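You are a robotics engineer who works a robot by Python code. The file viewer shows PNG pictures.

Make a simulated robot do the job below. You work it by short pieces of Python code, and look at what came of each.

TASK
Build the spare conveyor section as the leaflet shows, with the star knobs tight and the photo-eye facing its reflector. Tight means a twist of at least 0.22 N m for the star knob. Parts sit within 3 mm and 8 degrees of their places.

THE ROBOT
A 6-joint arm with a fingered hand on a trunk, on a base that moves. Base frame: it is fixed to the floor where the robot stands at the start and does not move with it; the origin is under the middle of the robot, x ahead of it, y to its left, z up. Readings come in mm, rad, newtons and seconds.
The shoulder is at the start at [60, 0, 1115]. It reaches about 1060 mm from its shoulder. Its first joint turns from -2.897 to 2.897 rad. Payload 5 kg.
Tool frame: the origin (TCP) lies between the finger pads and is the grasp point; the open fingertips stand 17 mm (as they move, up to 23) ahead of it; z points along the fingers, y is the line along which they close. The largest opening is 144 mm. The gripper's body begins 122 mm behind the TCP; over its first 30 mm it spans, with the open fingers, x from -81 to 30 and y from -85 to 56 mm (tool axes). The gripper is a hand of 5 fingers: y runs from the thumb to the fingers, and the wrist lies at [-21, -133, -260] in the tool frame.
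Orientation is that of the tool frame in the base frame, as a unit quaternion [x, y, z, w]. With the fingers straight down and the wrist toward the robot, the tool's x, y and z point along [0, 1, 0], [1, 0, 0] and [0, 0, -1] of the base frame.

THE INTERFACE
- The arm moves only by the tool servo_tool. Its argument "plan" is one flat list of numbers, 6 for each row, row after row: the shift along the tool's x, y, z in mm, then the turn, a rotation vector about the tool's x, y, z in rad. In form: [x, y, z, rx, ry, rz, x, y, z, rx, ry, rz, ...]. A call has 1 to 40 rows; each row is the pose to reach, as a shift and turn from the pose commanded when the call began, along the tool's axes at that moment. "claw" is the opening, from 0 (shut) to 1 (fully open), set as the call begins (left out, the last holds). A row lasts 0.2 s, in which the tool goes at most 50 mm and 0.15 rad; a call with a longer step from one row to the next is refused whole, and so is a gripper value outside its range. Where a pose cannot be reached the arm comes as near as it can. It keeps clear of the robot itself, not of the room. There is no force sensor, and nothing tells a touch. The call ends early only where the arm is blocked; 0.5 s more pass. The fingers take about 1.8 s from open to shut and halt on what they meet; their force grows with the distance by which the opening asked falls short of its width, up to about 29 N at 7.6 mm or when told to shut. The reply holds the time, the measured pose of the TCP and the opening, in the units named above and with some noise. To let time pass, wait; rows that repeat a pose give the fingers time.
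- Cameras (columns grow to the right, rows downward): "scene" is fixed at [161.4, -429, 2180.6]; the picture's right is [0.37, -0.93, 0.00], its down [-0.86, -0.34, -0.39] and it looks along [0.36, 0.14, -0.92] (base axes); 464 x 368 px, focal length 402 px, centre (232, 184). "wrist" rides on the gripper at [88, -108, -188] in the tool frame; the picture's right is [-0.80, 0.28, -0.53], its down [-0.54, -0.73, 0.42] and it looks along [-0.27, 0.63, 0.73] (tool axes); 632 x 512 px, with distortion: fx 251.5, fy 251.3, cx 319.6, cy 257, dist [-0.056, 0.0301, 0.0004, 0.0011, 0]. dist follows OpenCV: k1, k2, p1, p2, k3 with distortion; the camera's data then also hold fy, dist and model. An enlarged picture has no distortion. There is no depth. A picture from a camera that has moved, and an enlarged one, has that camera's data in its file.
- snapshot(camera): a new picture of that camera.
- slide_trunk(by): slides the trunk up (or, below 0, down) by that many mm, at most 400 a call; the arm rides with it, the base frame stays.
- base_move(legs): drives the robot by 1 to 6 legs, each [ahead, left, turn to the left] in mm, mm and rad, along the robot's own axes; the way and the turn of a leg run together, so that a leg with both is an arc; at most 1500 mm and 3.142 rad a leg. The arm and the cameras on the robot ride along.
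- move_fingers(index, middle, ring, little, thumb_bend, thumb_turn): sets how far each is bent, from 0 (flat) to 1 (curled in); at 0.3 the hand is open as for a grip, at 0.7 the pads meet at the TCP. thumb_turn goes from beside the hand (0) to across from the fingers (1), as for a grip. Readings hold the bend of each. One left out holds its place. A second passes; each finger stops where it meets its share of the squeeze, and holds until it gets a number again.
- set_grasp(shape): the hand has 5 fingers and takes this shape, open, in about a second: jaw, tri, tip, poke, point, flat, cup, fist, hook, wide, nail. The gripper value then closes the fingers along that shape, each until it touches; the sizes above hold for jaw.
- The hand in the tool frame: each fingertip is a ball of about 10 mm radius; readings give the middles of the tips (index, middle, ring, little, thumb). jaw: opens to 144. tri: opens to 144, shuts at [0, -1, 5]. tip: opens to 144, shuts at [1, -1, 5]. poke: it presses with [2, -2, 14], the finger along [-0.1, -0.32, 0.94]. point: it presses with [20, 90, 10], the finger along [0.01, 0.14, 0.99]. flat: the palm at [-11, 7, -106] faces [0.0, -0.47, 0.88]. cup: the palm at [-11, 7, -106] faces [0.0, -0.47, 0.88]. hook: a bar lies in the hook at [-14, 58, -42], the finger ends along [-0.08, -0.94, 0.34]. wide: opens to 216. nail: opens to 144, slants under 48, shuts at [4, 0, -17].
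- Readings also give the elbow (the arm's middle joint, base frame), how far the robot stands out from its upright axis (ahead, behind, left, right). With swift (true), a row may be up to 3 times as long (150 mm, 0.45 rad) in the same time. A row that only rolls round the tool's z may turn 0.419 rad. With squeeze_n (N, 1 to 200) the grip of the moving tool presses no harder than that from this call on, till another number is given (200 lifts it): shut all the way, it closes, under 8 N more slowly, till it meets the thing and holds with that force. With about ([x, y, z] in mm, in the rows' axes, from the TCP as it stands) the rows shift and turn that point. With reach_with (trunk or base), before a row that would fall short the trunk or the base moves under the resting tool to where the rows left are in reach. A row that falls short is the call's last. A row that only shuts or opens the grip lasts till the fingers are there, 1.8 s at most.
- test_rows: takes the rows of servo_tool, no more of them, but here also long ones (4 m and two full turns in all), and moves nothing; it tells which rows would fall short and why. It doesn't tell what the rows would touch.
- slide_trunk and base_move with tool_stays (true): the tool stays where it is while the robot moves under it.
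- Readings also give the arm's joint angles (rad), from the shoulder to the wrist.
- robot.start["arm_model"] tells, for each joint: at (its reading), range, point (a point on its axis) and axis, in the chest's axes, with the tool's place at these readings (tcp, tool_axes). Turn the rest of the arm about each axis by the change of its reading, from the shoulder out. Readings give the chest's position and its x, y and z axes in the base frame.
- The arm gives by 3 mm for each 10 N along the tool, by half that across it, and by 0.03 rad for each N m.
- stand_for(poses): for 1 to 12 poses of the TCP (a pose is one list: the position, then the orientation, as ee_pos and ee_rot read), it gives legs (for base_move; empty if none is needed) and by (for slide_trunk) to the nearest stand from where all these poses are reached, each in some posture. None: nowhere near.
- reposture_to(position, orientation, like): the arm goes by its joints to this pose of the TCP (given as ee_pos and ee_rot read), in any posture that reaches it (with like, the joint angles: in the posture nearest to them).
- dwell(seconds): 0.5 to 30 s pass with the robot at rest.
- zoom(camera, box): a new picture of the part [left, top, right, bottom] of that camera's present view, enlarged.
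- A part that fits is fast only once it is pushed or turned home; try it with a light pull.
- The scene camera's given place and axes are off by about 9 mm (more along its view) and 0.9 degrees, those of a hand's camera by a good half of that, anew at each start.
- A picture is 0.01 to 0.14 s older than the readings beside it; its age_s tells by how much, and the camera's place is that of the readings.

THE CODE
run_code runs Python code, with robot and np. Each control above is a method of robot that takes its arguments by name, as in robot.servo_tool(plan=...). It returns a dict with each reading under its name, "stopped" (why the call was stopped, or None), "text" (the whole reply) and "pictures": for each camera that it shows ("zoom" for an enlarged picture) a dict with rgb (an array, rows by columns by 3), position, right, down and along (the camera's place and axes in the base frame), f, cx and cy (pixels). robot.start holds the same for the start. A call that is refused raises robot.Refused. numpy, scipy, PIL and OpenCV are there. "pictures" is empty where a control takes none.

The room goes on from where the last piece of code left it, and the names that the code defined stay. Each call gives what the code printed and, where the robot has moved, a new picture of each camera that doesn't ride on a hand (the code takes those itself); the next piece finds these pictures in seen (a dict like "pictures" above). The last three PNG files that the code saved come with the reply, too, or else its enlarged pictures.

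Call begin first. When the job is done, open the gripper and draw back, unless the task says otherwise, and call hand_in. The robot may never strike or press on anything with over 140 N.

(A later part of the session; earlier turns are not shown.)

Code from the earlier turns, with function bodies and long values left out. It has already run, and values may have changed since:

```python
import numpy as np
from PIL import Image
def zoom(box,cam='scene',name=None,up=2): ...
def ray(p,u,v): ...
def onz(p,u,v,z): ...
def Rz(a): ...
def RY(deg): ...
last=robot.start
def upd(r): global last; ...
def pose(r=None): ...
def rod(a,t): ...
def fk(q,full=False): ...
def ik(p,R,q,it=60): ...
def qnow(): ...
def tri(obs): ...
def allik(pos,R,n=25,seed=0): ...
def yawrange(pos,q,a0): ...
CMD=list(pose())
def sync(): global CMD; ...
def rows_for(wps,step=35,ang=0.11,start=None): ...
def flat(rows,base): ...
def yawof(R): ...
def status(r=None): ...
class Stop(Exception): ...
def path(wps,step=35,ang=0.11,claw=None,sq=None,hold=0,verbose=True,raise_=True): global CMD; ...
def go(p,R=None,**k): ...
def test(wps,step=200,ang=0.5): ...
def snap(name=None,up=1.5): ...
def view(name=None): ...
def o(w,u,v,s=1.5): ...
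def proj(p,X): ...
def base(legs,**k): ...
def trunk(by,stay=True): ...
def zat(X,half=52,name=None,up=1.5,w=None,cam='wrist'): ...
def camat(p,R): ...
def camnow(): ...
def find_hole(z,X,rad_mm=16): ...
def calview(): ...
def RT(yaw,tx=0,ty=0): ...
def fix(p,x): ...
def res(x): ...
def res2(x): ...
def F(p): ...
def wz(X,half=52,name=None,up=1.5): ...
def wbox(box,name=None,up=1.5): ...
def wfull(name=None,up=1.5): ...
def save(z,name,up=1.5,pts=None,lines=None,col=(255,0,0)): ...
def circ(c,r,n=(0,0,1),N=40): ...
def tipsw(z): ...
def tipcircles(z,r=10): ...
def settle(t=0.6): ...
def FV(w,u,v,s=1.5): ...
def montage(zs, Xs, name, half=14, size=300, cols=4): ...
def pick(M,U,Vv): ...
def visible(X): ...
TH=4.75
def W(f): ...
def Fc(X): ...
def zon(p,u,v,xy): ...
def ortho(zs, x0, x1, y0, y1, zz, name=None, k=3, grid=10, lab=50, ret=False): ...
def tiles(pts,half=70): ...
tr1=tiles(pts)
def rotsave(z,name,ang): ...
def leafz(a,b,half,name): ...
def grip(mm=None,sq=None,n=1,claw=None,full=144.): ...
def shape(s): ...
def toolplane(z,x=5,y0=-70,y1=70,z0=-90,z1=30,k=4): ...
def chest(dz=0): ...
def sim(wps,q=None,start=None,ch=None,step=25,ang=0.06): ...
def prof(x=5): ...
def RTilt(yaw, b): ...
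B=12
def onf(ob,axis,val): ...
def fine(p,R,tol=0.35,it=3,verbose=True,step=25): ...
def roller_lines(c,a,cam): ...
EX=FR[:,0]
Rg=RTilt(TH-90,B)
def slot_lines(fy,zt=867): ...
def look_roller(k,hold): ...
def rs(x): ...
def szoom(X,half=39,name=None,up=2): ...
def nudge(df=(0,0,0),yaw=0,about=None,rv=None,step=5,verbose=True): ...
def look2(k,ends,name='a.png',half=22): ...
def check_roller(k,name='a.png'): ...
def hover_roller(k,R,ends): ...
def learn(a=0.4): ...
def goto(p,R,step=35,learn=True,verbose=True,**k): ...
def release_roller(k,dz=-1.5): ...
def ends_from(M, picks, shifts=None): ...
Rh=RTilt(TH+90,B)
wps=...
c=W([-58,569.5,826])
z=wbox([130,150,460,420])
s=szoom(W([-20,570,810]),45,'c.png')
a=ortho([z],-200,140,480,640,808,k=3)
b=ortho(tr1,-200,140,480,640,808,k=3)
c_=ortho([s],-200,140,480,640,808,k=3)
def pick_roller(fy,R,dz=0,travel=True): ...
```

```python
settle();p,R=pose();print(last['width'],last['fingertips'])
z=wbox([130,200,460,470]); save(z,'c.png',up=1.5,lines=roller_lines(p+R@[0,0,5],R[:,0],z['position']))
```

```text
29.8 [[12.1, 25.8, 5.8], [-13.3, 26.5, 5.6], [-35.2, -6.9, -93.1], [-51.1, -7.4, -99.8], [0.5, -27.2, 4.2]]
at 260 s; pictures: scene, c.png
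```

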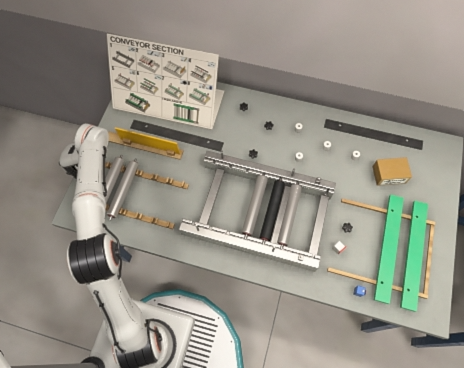

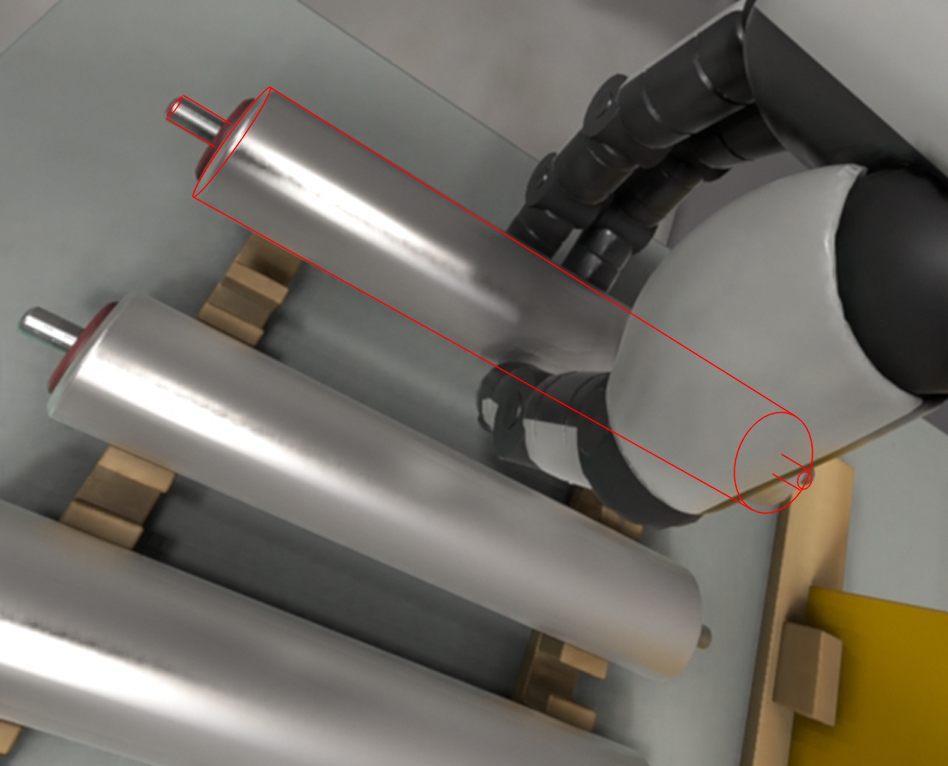

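```python
E0b=[np.array([128.3,0.5,5.0]),np.array([-128.3,0.5,5.0])]
M=hover_roller(2,Rh,E0b)
```

```text
at [ -0.12  32.84 883.5 ] err [-0.12  0.09 -1.49] rot [ 0.05 -0.08 -0.02] w 29.2 q [ 0.39  0.46  1.43 -0.12  1.72 -2.56]
pred tips [-128.41   32.34  878.32] [128.19  32.26 878.69]
at 269 s; pictures: scene, a.png
```

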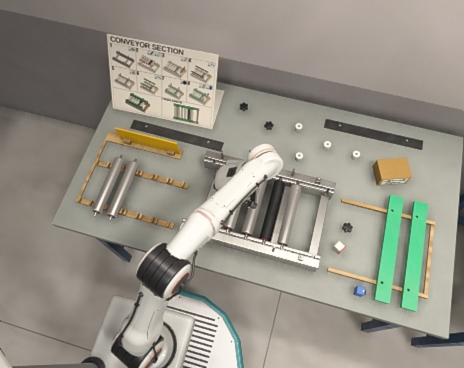

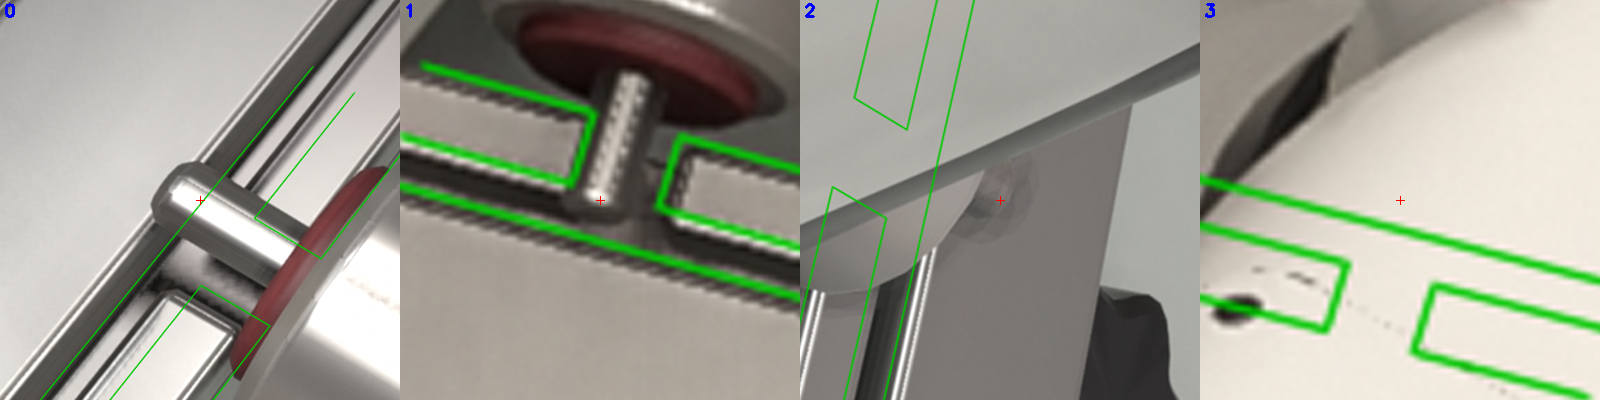

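```python
nudge([1.0,-1.6,-6],-0.25,step=3)
M=look2(2,E0b)
```

```text
moved [ 0.48 -1.44 -6.1 ] [ 0.12  0.07 -0.35] at [  0.36  31.4  877.4 ] lag [-0.59  0.21 -1.  ] w 29.2
pred tips [-127.94   31.69  872.39] [128.66  30.03 872.42]
at 270 s; pictures: scene, a.png
```

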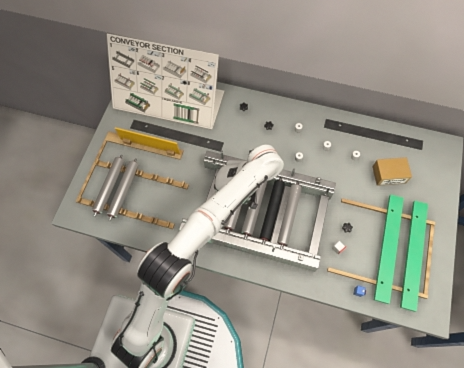

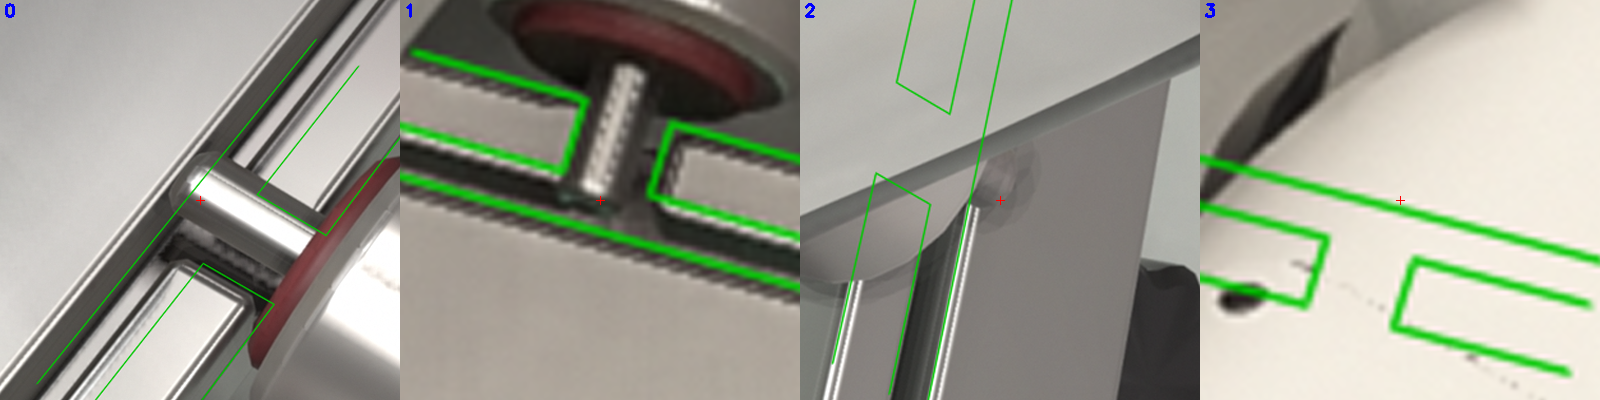

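```python
nudge([0,-0.6,-6],0,step=2)
M=look2(2,E0b,'b.png')
nudge([0,0,-5],0,step=2)
M=look2(2,E0b,'a.png');print(last['fingertips'])
```

```text
moved [ 0.41 -1.14 -4.7 ] [0. 0. 0.] at [  0.77  30.26 872.7 ] lag [-0.18 -0.33  0.3 ] w 29.2
pred tips [-127.53   30.55  867.69] [129.06  28.89 867.72]
moved [ 0.34  0.47 -4.8 ] [0. 0. 0.] at [  1.11  30.73 867.9 ] lag [0.16 0.15 0.5 ] w 29.2
pred tips [-127.19   31.03  862.89] [129.4   29.37 862.92]
[[13.1, 25.9, 6.2], [-12.6, 25.6, 5.7], [-36.0, -6.3, -92.9], [-51.1, -7.4, -99.8], [0.7, -27.5, 3.9]]
at 273 s; pictures: scene, b.png, a.png
```

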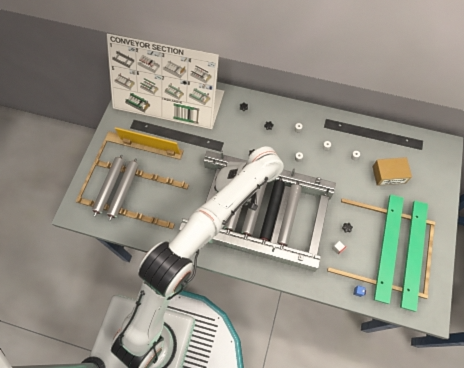

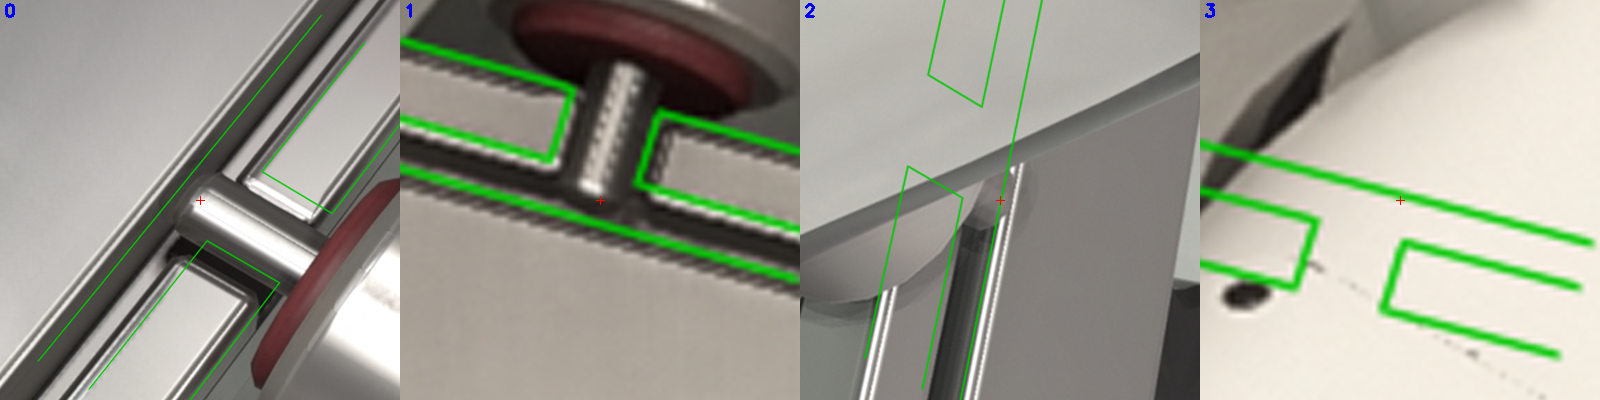

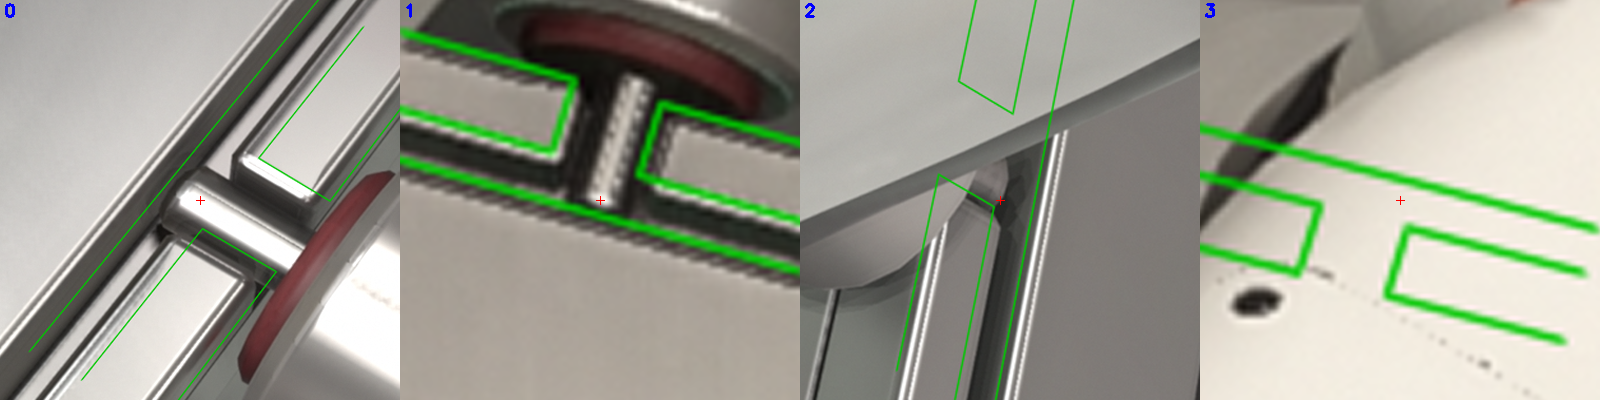

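```python
release_roller(2,-1.5)
def pick_roller(fy,R,dz=0,travel=True):
    c=W([-58,fy,826]); p=c-R@[0,0,4.0]+[0,0,dz]
    if travel:
        path([(np.r_[CMD[0][:2],max(CMD[0][2],960)],CMD[1]),(np.r_[p[:2],960],R)],verbose=False)
    goto(p+[0,0,45],R)
    z=wbox([130,200,460,470]); save(z,'c.png',up=1.5,lines=roller_lines(c,EX,z['position']))
    goto(p+[0,0,22],R,step=12,verbose=False)
    goto(p,R,step=6,learn=False)
    grip(0,sq=25,n=4);settle()
    go(CMD[0]+[0,0,35],step=8,verbose=False)
    t=np.array(last['fingertips']);g=(t[0,1]+t[1,1])/2-t[4,1];print(last['width'],g)
    assert 49<g<57
pick_roller(509.8,Rh)
E0=[np.array([128.3,0.5,4.0]),np.array([-128.3,0.5,4.0])]
M=hover_roller(1,Rh,E0)
```

```text
grip w 41.4 tips [[11.4, 31.7, 6.5], [-12.6, 32.4, 5.9], [-36.4, -9.2, -78.8], [-51.0, -11.1, -87.5], [-0.7, -32.0, 4.2]] bend [0.58, 0.58, 0.95, 0.96, 0.59, 1.0]
pred tips [-127.    32.2  862. ] [127.   32.2 862. ]
at [-56.65 510.57 878.2 ] err [ 1.35 -0.07  3.29] rot [ 0.16 -0.09 -0.02] w 41.7 q [-0.46  0.37  1.57  0.12  1.21 -1.62]
at [-59.09 511.47 828.2 ] err [-1.09  0.84 -1.71] rot [-0.05  0.14 -0.16] w 41.9 q [-0.47  0.42  1.63  0.18  1.1  -1.64]
grip w 32.8 tips [[11.5, 25.3, 4.9], [-13.6, 24.7, 5.6], [-35.0, -9.0, -89.9], [-52.8, -8.4, -96.9], [0.0, -27.7, 3.8]] bend [0.62, 0.62, 1.0, 1.0, 0.6, 1.0]
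32.5 52.65
at [ -0.04  95.35 884.3 ] err [-0.04  0.41  0.28] rot [ 0.06  0.13 -0.16] w 32.6 q [ 0.29  0.41  1.51 -0.07  1.64 -2.45]
pred tips [-128.35   95.36  880.59] [128.25  94.67 879.98]
at 299 s; pictures: scene, b.png, c.png, a.png
```

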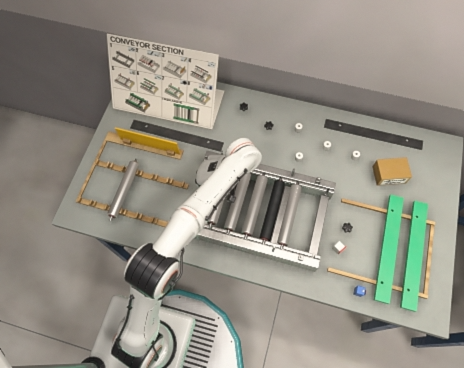

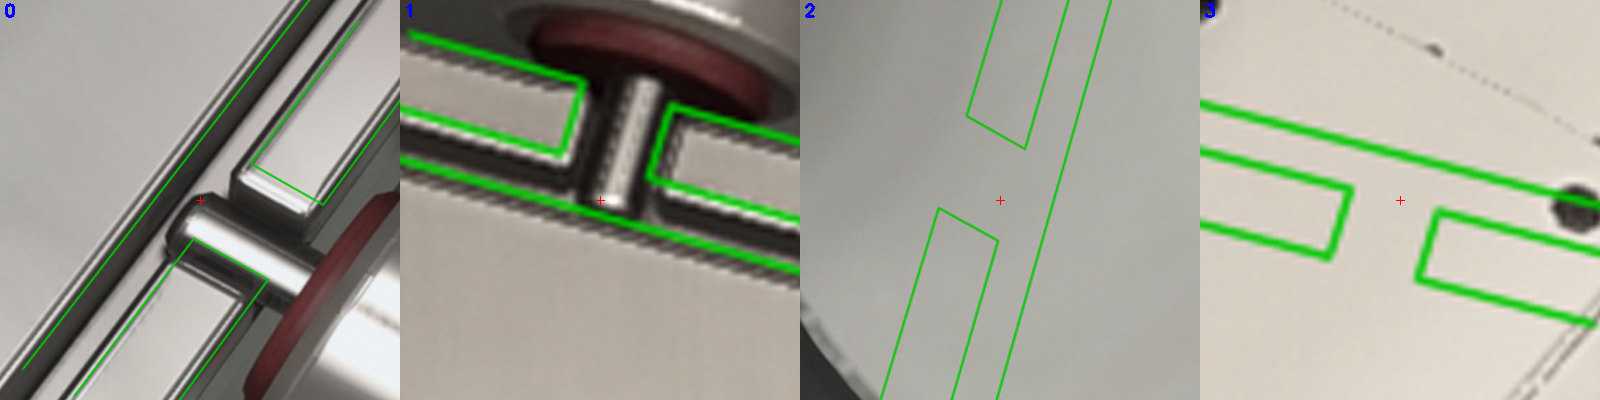

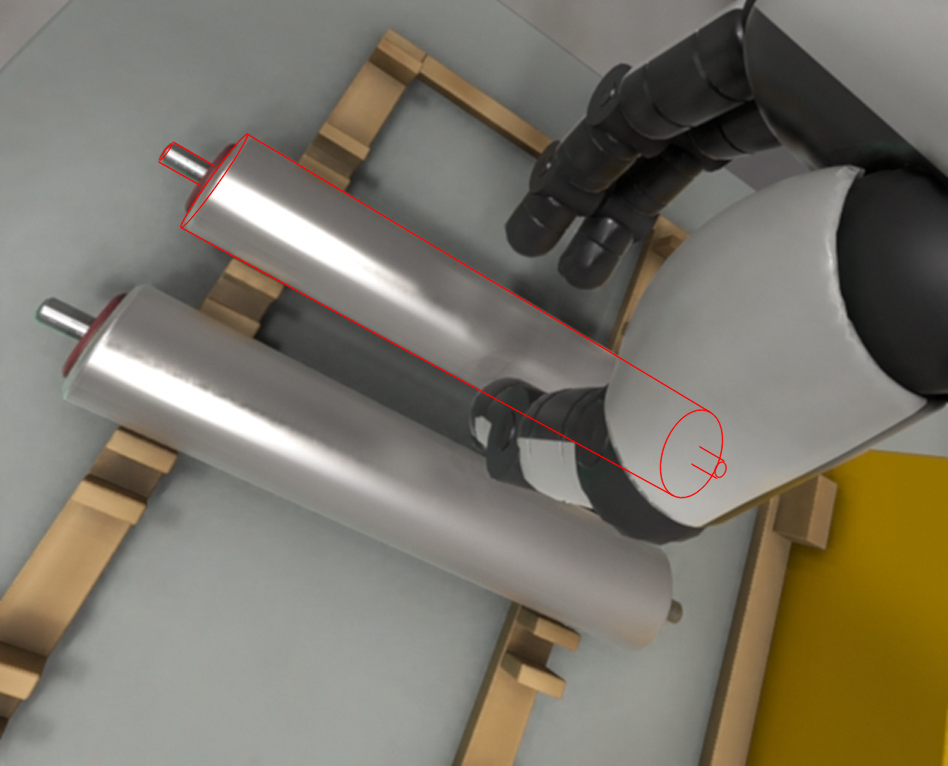

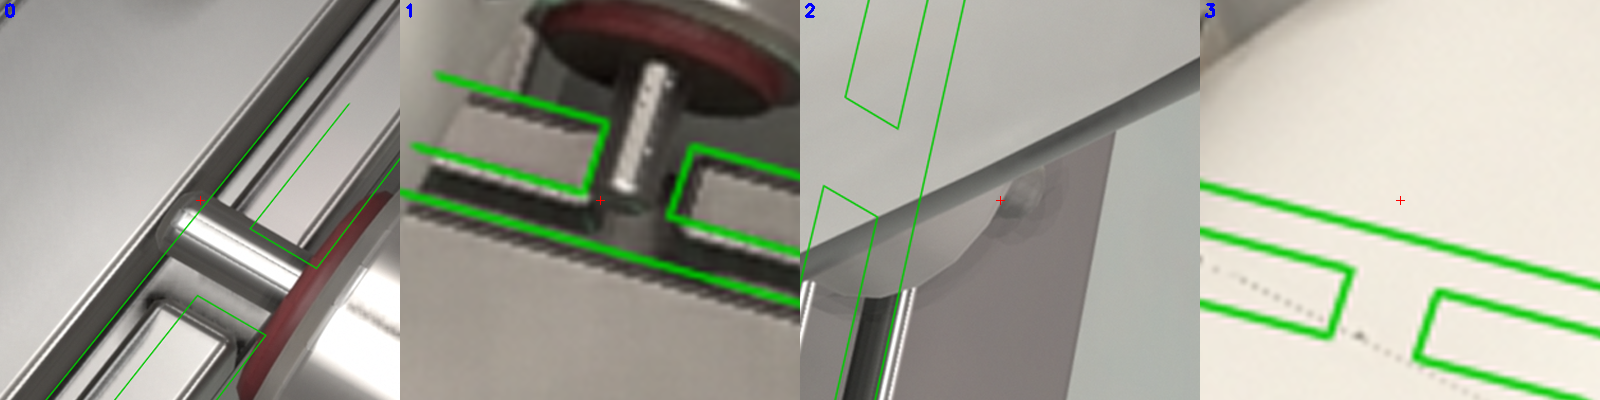

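```python
nudge([-0.8,-0.4,-8],-0.6,step=3)
M=look2(1,E0,'b.png')
nudge([0,0,-10.5],0,step=2)
M=look2(1,E0,'a.png');print(last['fingertips'])
```

```text
moved [-0.61 -1.35 -8.6 ] [-0.   -0.04 -0.34] at [ -0.66  94.   875.7 ] lag [ 0.16 -0.71 -0.43] w 32.6
pred tips [-128.96   94.77  871.91] [127.63  92.55 871.46]
moved [ -0.34  -0.47 -10.4 ] [0. 0. 0.] at [ -1.    93.52 865.3 ] lag [-0.18 -1.18 -0.33] w 32.6
pred tips [-129.3    94.3   861.51] [127.29  92.07 861.06]
[[12.5, 25.0, 5.3], [-11.8, 25.5, 5.1], [-36.0, -5.5, -92.7], [-51.9, -7.0, -99.8], [-0.9, -27.4, 4.1]]
at 303 s; pictures: scene, b.png, a.png
```

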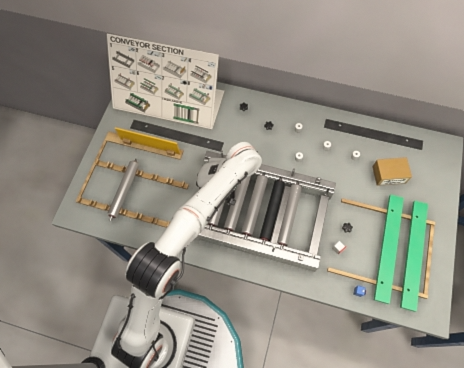

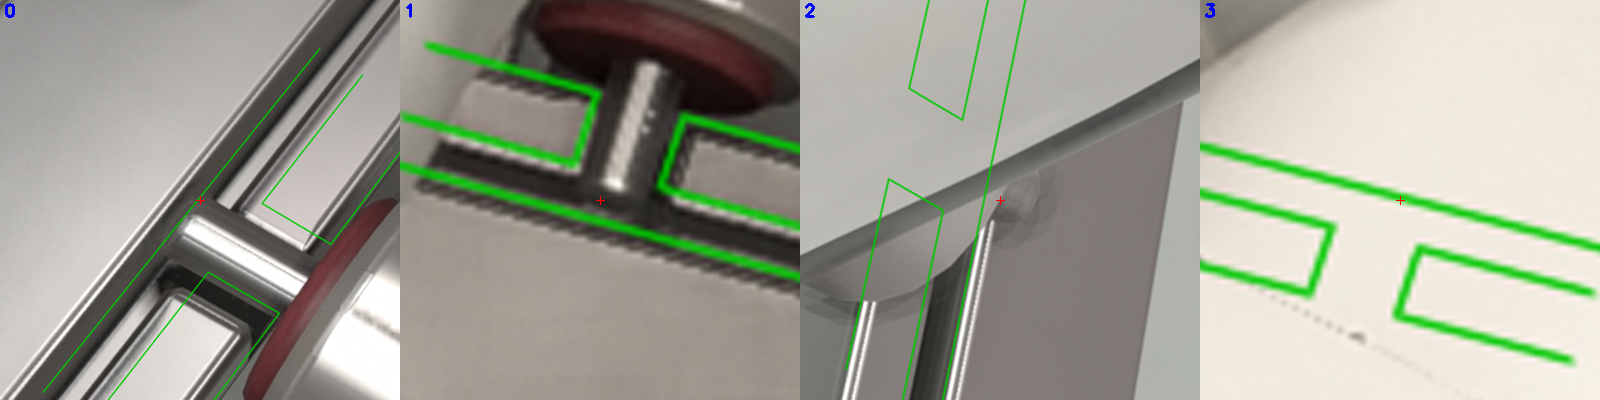

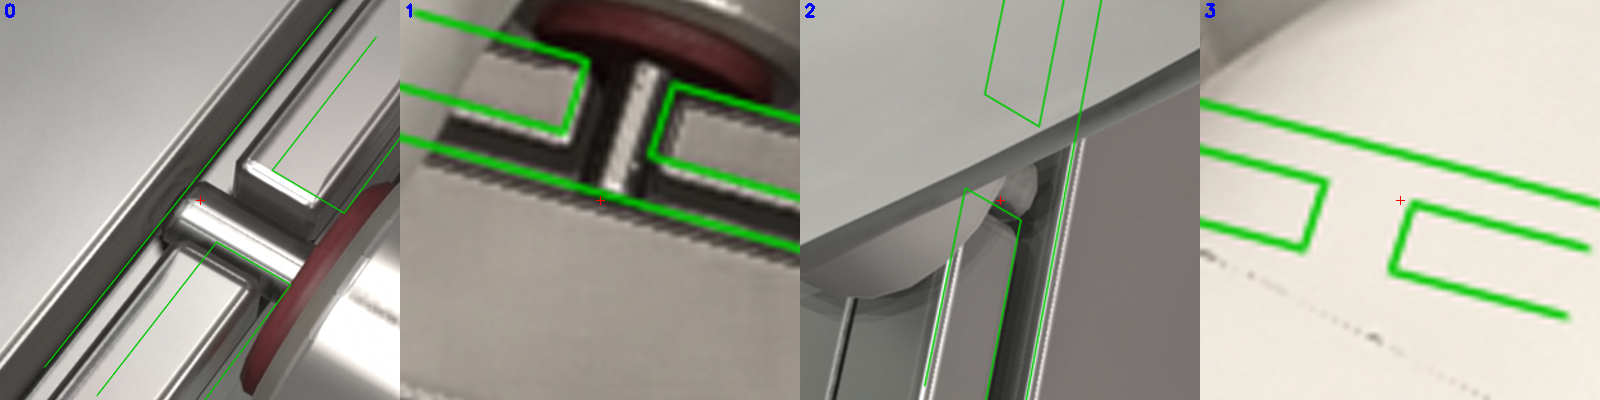

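```python
release_roller(1,-1.5)
pick_roller(450.0,Rh)
M=hover_roller(0,Rh,E0)
```

```text
grip w 41.7 tips [[11.4, 30.1, 6.1], [-12.2, 30.8, 5.2], [-35.2, -10.1, -80.6], [-51.6, -12.1, -88.8], [-0.2, -31.8, 3.9]] bend [0.58, 0.58, 0.96, 0.97, 0.58, 1.0]
pred tips [-127.    94.6  862. ] [127.   94.6 862. ]
at [-58.06 447.77 872.9 ] err [-0.06 -3.07 -2.01] rot [ 0.05 -0.08 -0.02] w 41.6 q [-0.36  0.3   1.68  0.14  1.22 -1.74]
at [-59.72 451.92 829.4 ] err [-1.72  1.09 -0.51] rot [ 0.06  0.03 -0.03] w 41.6 q [-0.37  0.35  1.73  0.2   1.11 -1.76]
grip w 32.9 tips [[11.7, 24.7, 5.0], [-12.8, 26.0, 4.6], [-37.0, -8.1, -91.6], [-51.5, -8.7, -99.4], [-0.3, -26.4, 4.5]] bend [0.61, 0.62, 1.0, 1.0, 0.61, 1.0]
32.8 52.55
at [  1.16 158.17 884.9 ] err [1.16 0.82 0.88] rot [-0.17  0.03 -0.14] w 32.7 q [ 0.18  0.37  1.56 -0.02  1.56 -2.33]
pred tips [-127.14  158.14  880.95] [129.46 157.49 880.82]
at 327 s; pictures: scene, b.png, c.png, a.png
```

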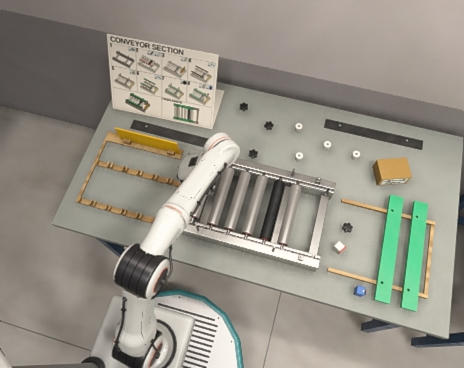

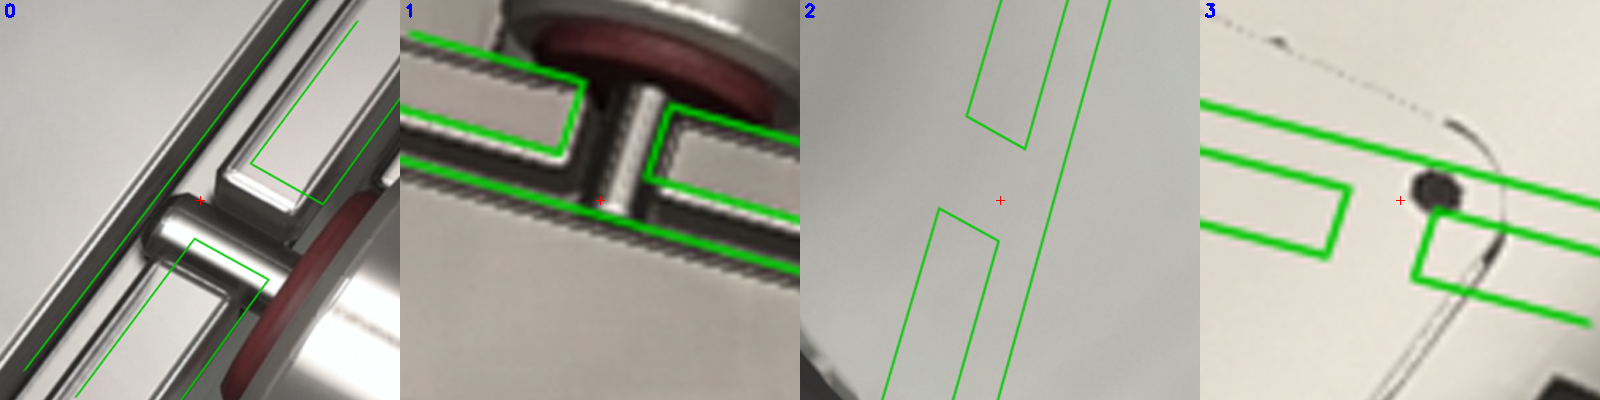

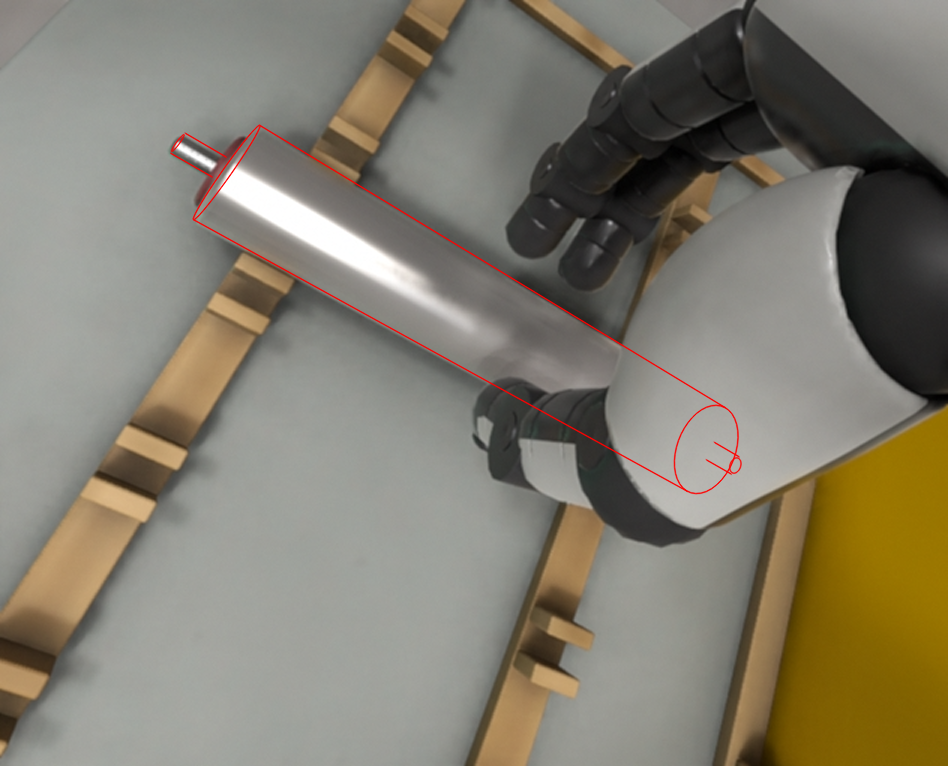

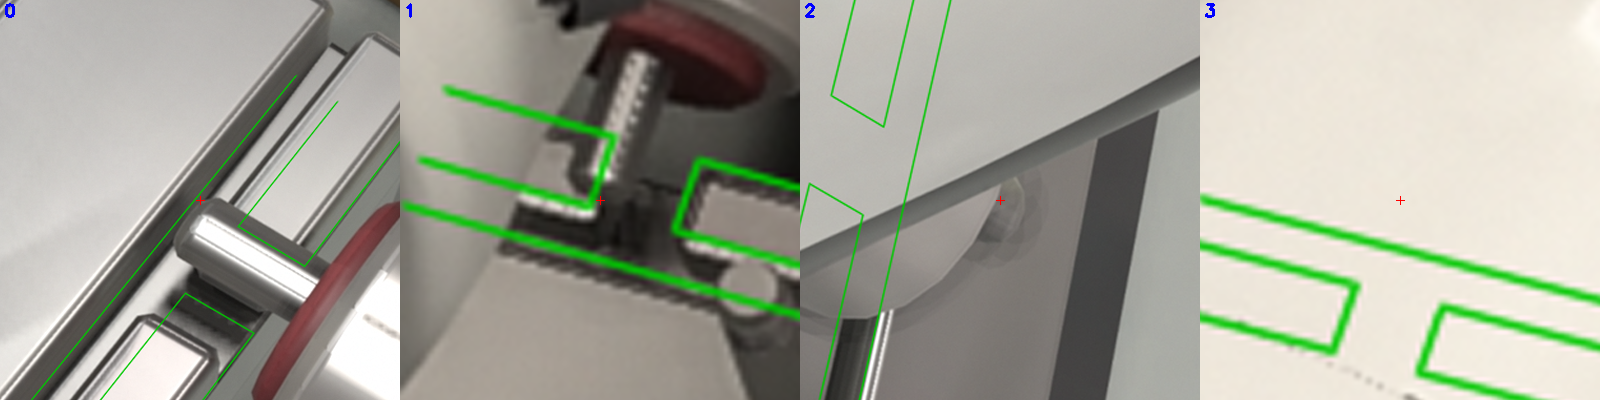

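```python
nudge([-3.2,-1.9,-8],0.25,step=3)
M=look2(0,E0,'b.png')
```

```text
moved [-4.06 -1.77 -7.8 ] [ 0.1  -0.06  0.59] at [ -2.9 156.4 877.1] lag [-0.16  0.63  0.73] w 32.7
pred tips [-131.19  155.06  873.02] [125.4  157.04 873.15]
at 329 s; pictures: scene, b.png
```

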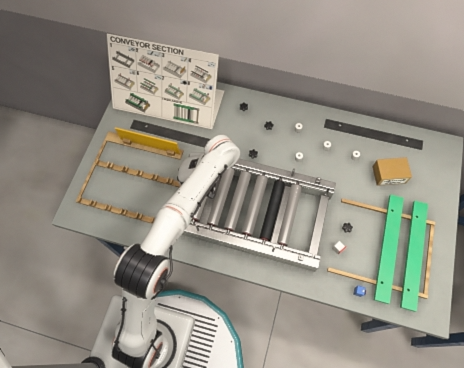

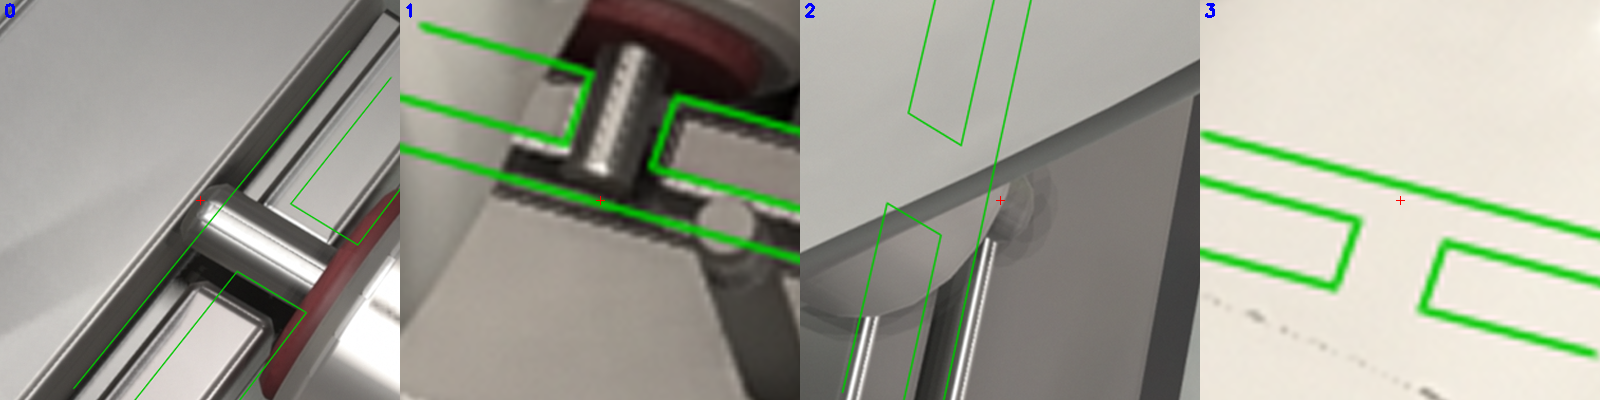

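```python
nudge([0,-0.4,-11.5],0,step=2)
M=look2(0,E0,'a.png');print(last['fingertips'])
```

```text
moved [ -1.97  -0.74 -13.6 ] [-0.11 -0.01 -0.11] at [ -4.87 155.66 863.5 ] lag [-2.13  0.29 -1.37] w 32.7
pred tips [-133.16  154.57  859.41] [123.44 156.04 859.56]
[[12.9, 24.9, 5.2], [-12.5, 26.2, 4.8], [-35.1, -5.8, -92.8], [-53.3, -7.9, -101.6], [-0.3, -26.4, 4.5]]
at 331 s; pictures: scene, a.png
```

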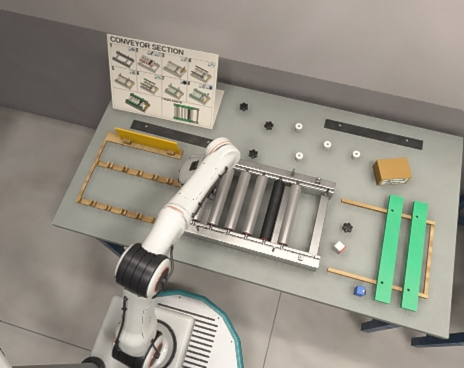

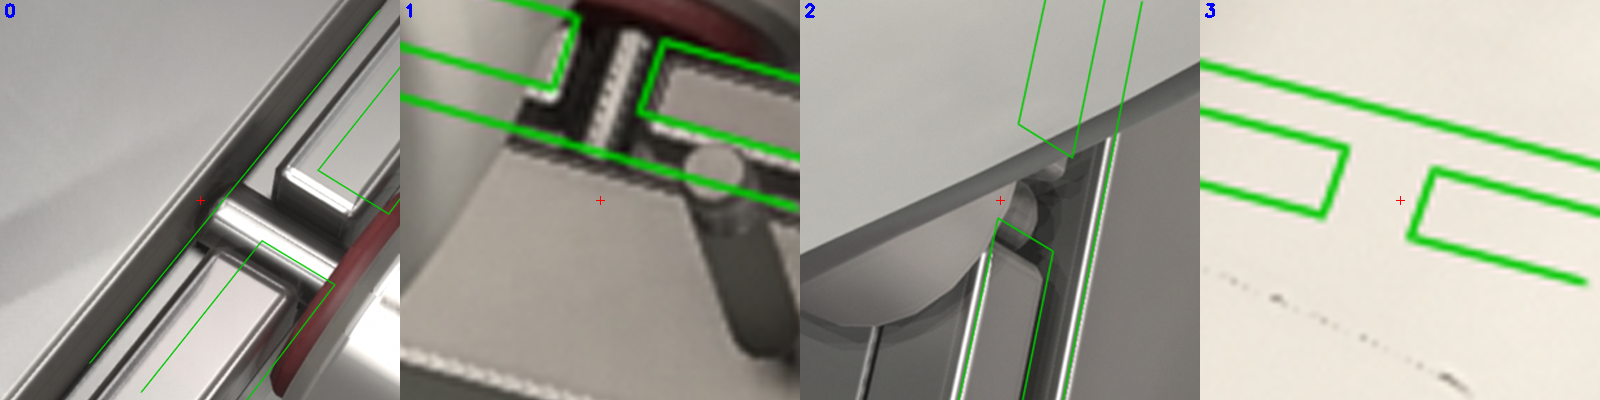

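```python
release_roller(0,-0.5)
path([(W([0,157,1000]),Rh),(W([60,380,1000]),RY(TH+20))]);settle()
s1=szoom(W([0,80,860]),50);s2=szoom(W([0,-100,860]),50)
ortho([s1,s2],-170,170,-200,210,864,'b.png',k=2.5,grid=0)
ye=wfull('c.png')
yt=tiles(W([[135,y,880] for y in (300,420,540)]),60)
a=ortho(tr1,80,200,280,600,885,k=4);b=ortho(yt,80,200,280,600,885,k=4)
Image.fromarray(np.vstack([a,b])).save('a.png');print(Fc(ye['position']))
```

```text
grip w 40.6 tips [[11.8, 30.7, 6.1], [-13.6, 30.5, 5.0], [-34.6, -10.7, -80.0], [-51.5, -11.0, -90.0], [0.0, -31.9, 3.7]] bend [0.58, 0.58, 0.95, 0.97, 0.59, 1.0]
pred tips [-127.  157.  862.] [127. 157. 862.]
t 340.2 p [ 649.   110.9 1000.8] yaw 25.2 err [-0.77  0.86  0.8 ] [ 0.25 -0.03  0.41] w 41.1 q [-0.27  0.13  1.64 -0.15  0.84 -0.32] chest z 958.5 
[ -71.68  428.1  1189.91]
at 341 s; pictures: scene, b.png, c.png, a.png
```

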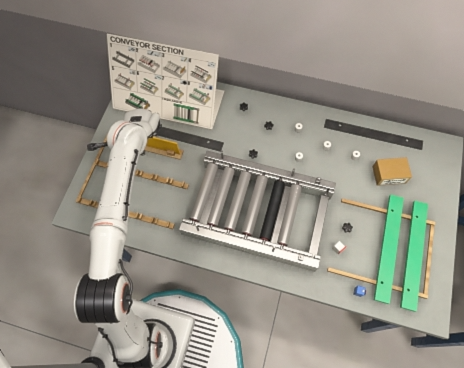

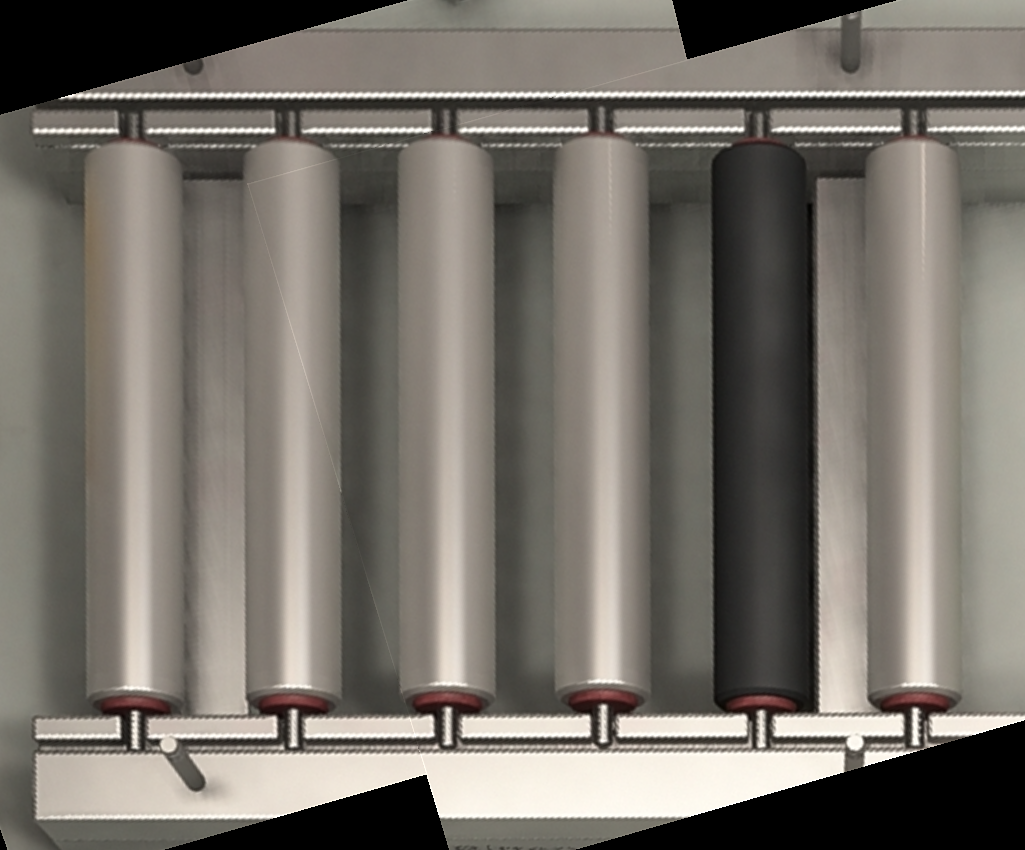

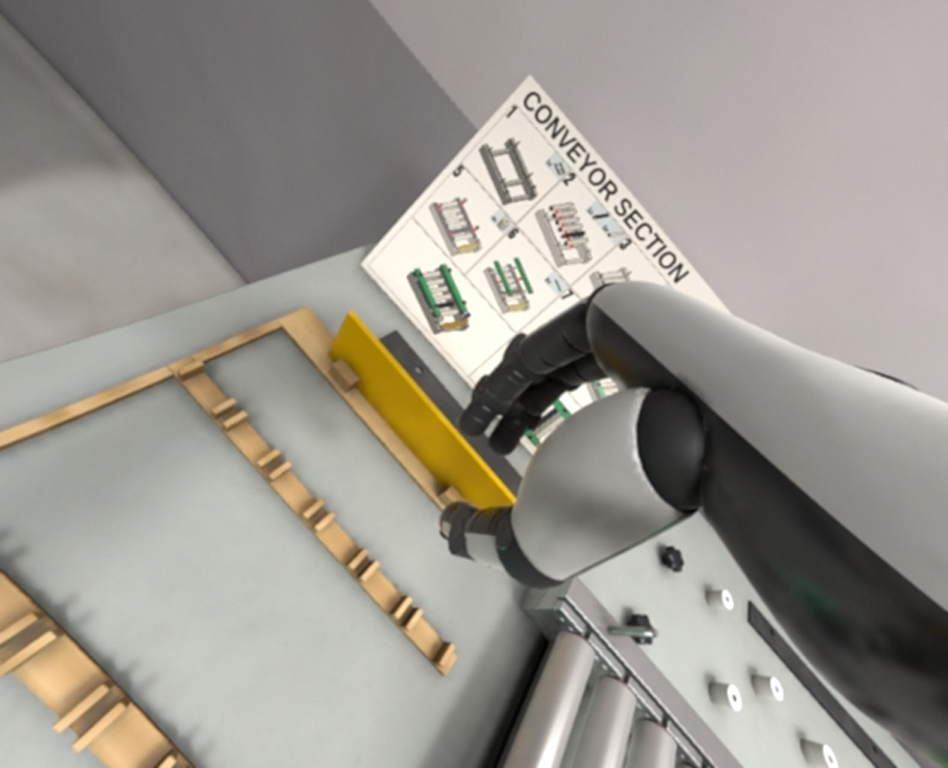

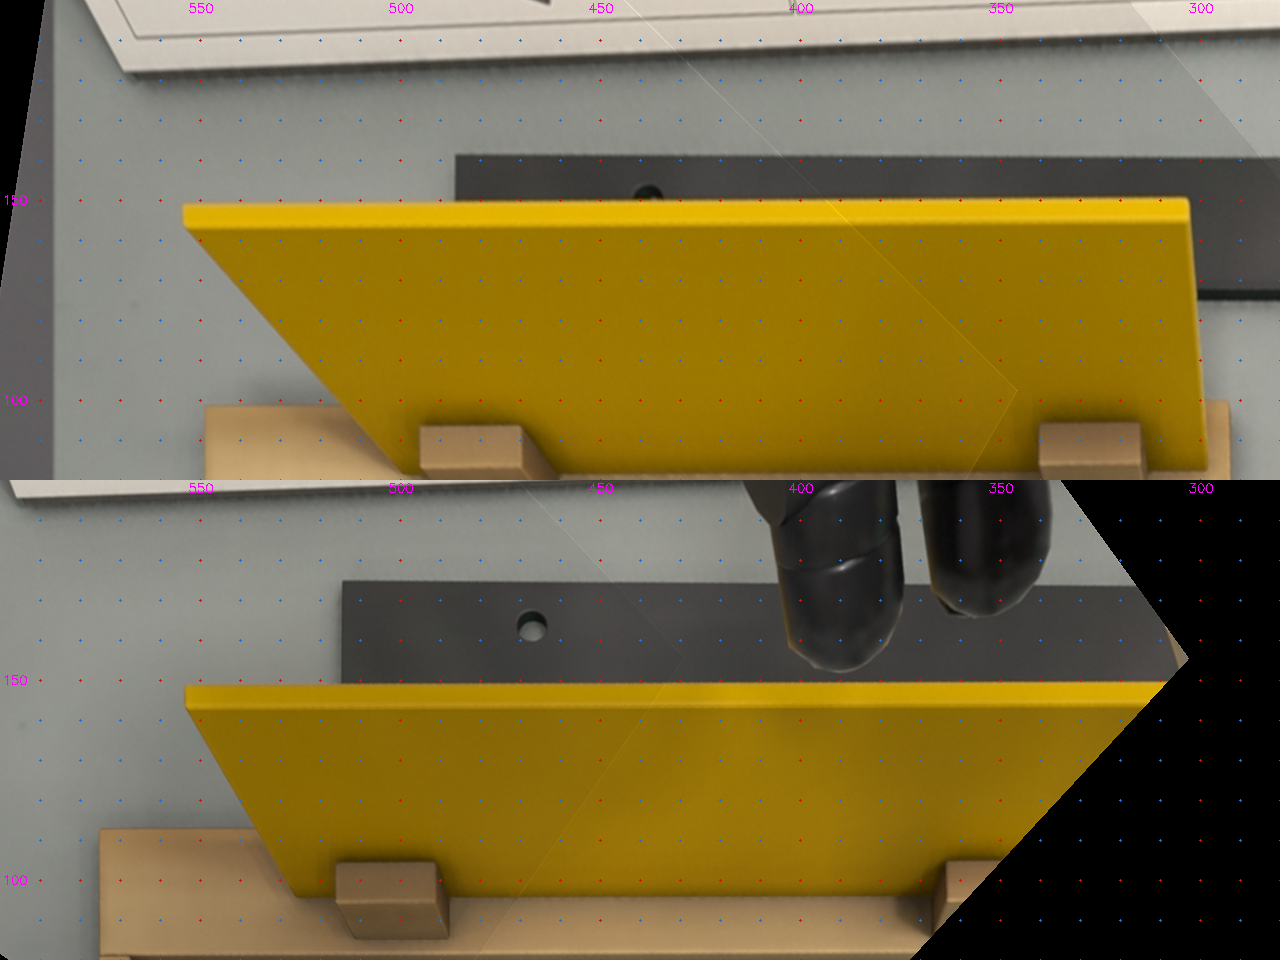

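```python
goto(W([120,330,990]),RY(TH-50))
y2=tiles(W([[143,y,880] for y in (310,420,540)]),60);ye2=wfull('c.png');print(Fc(ye2['position']))
goto(W([110,400,990]),RY(TH+60))
y3=tiles(W([[143,y,880] for y in (310,420,540)]),60);ye3=wfull();print(Fc(ye3['position']))
ims=[ortho(t,110,175,280,600,888,k=4) for t in (tr1,yt,[ye2]+y2,[ye3]+y3)]
Image.fromarray(np.vstack(ims)).save('a.png')
```

```text
at [118.43 330.45 990.  ] err [-1.57  0.45  0.  ] rot [ 0.03 -0.11  0.17] w 41.1 q [-0.4   0.45  1.23 -1.1   1.57  0.95]
[ 120.93  469.35 1177.88]
at [108.07 398.94 990.7 ] err [-1.93 -1.06  0.7 ] rot [0.25 0.04 0.43] w 41.1 q [-0.15  0.46  1.23  0.21  1.28 -1.41]
[ -22.28  354.59 1179.  ]
at 349 s; pictures: scene, c.png, a.png
```

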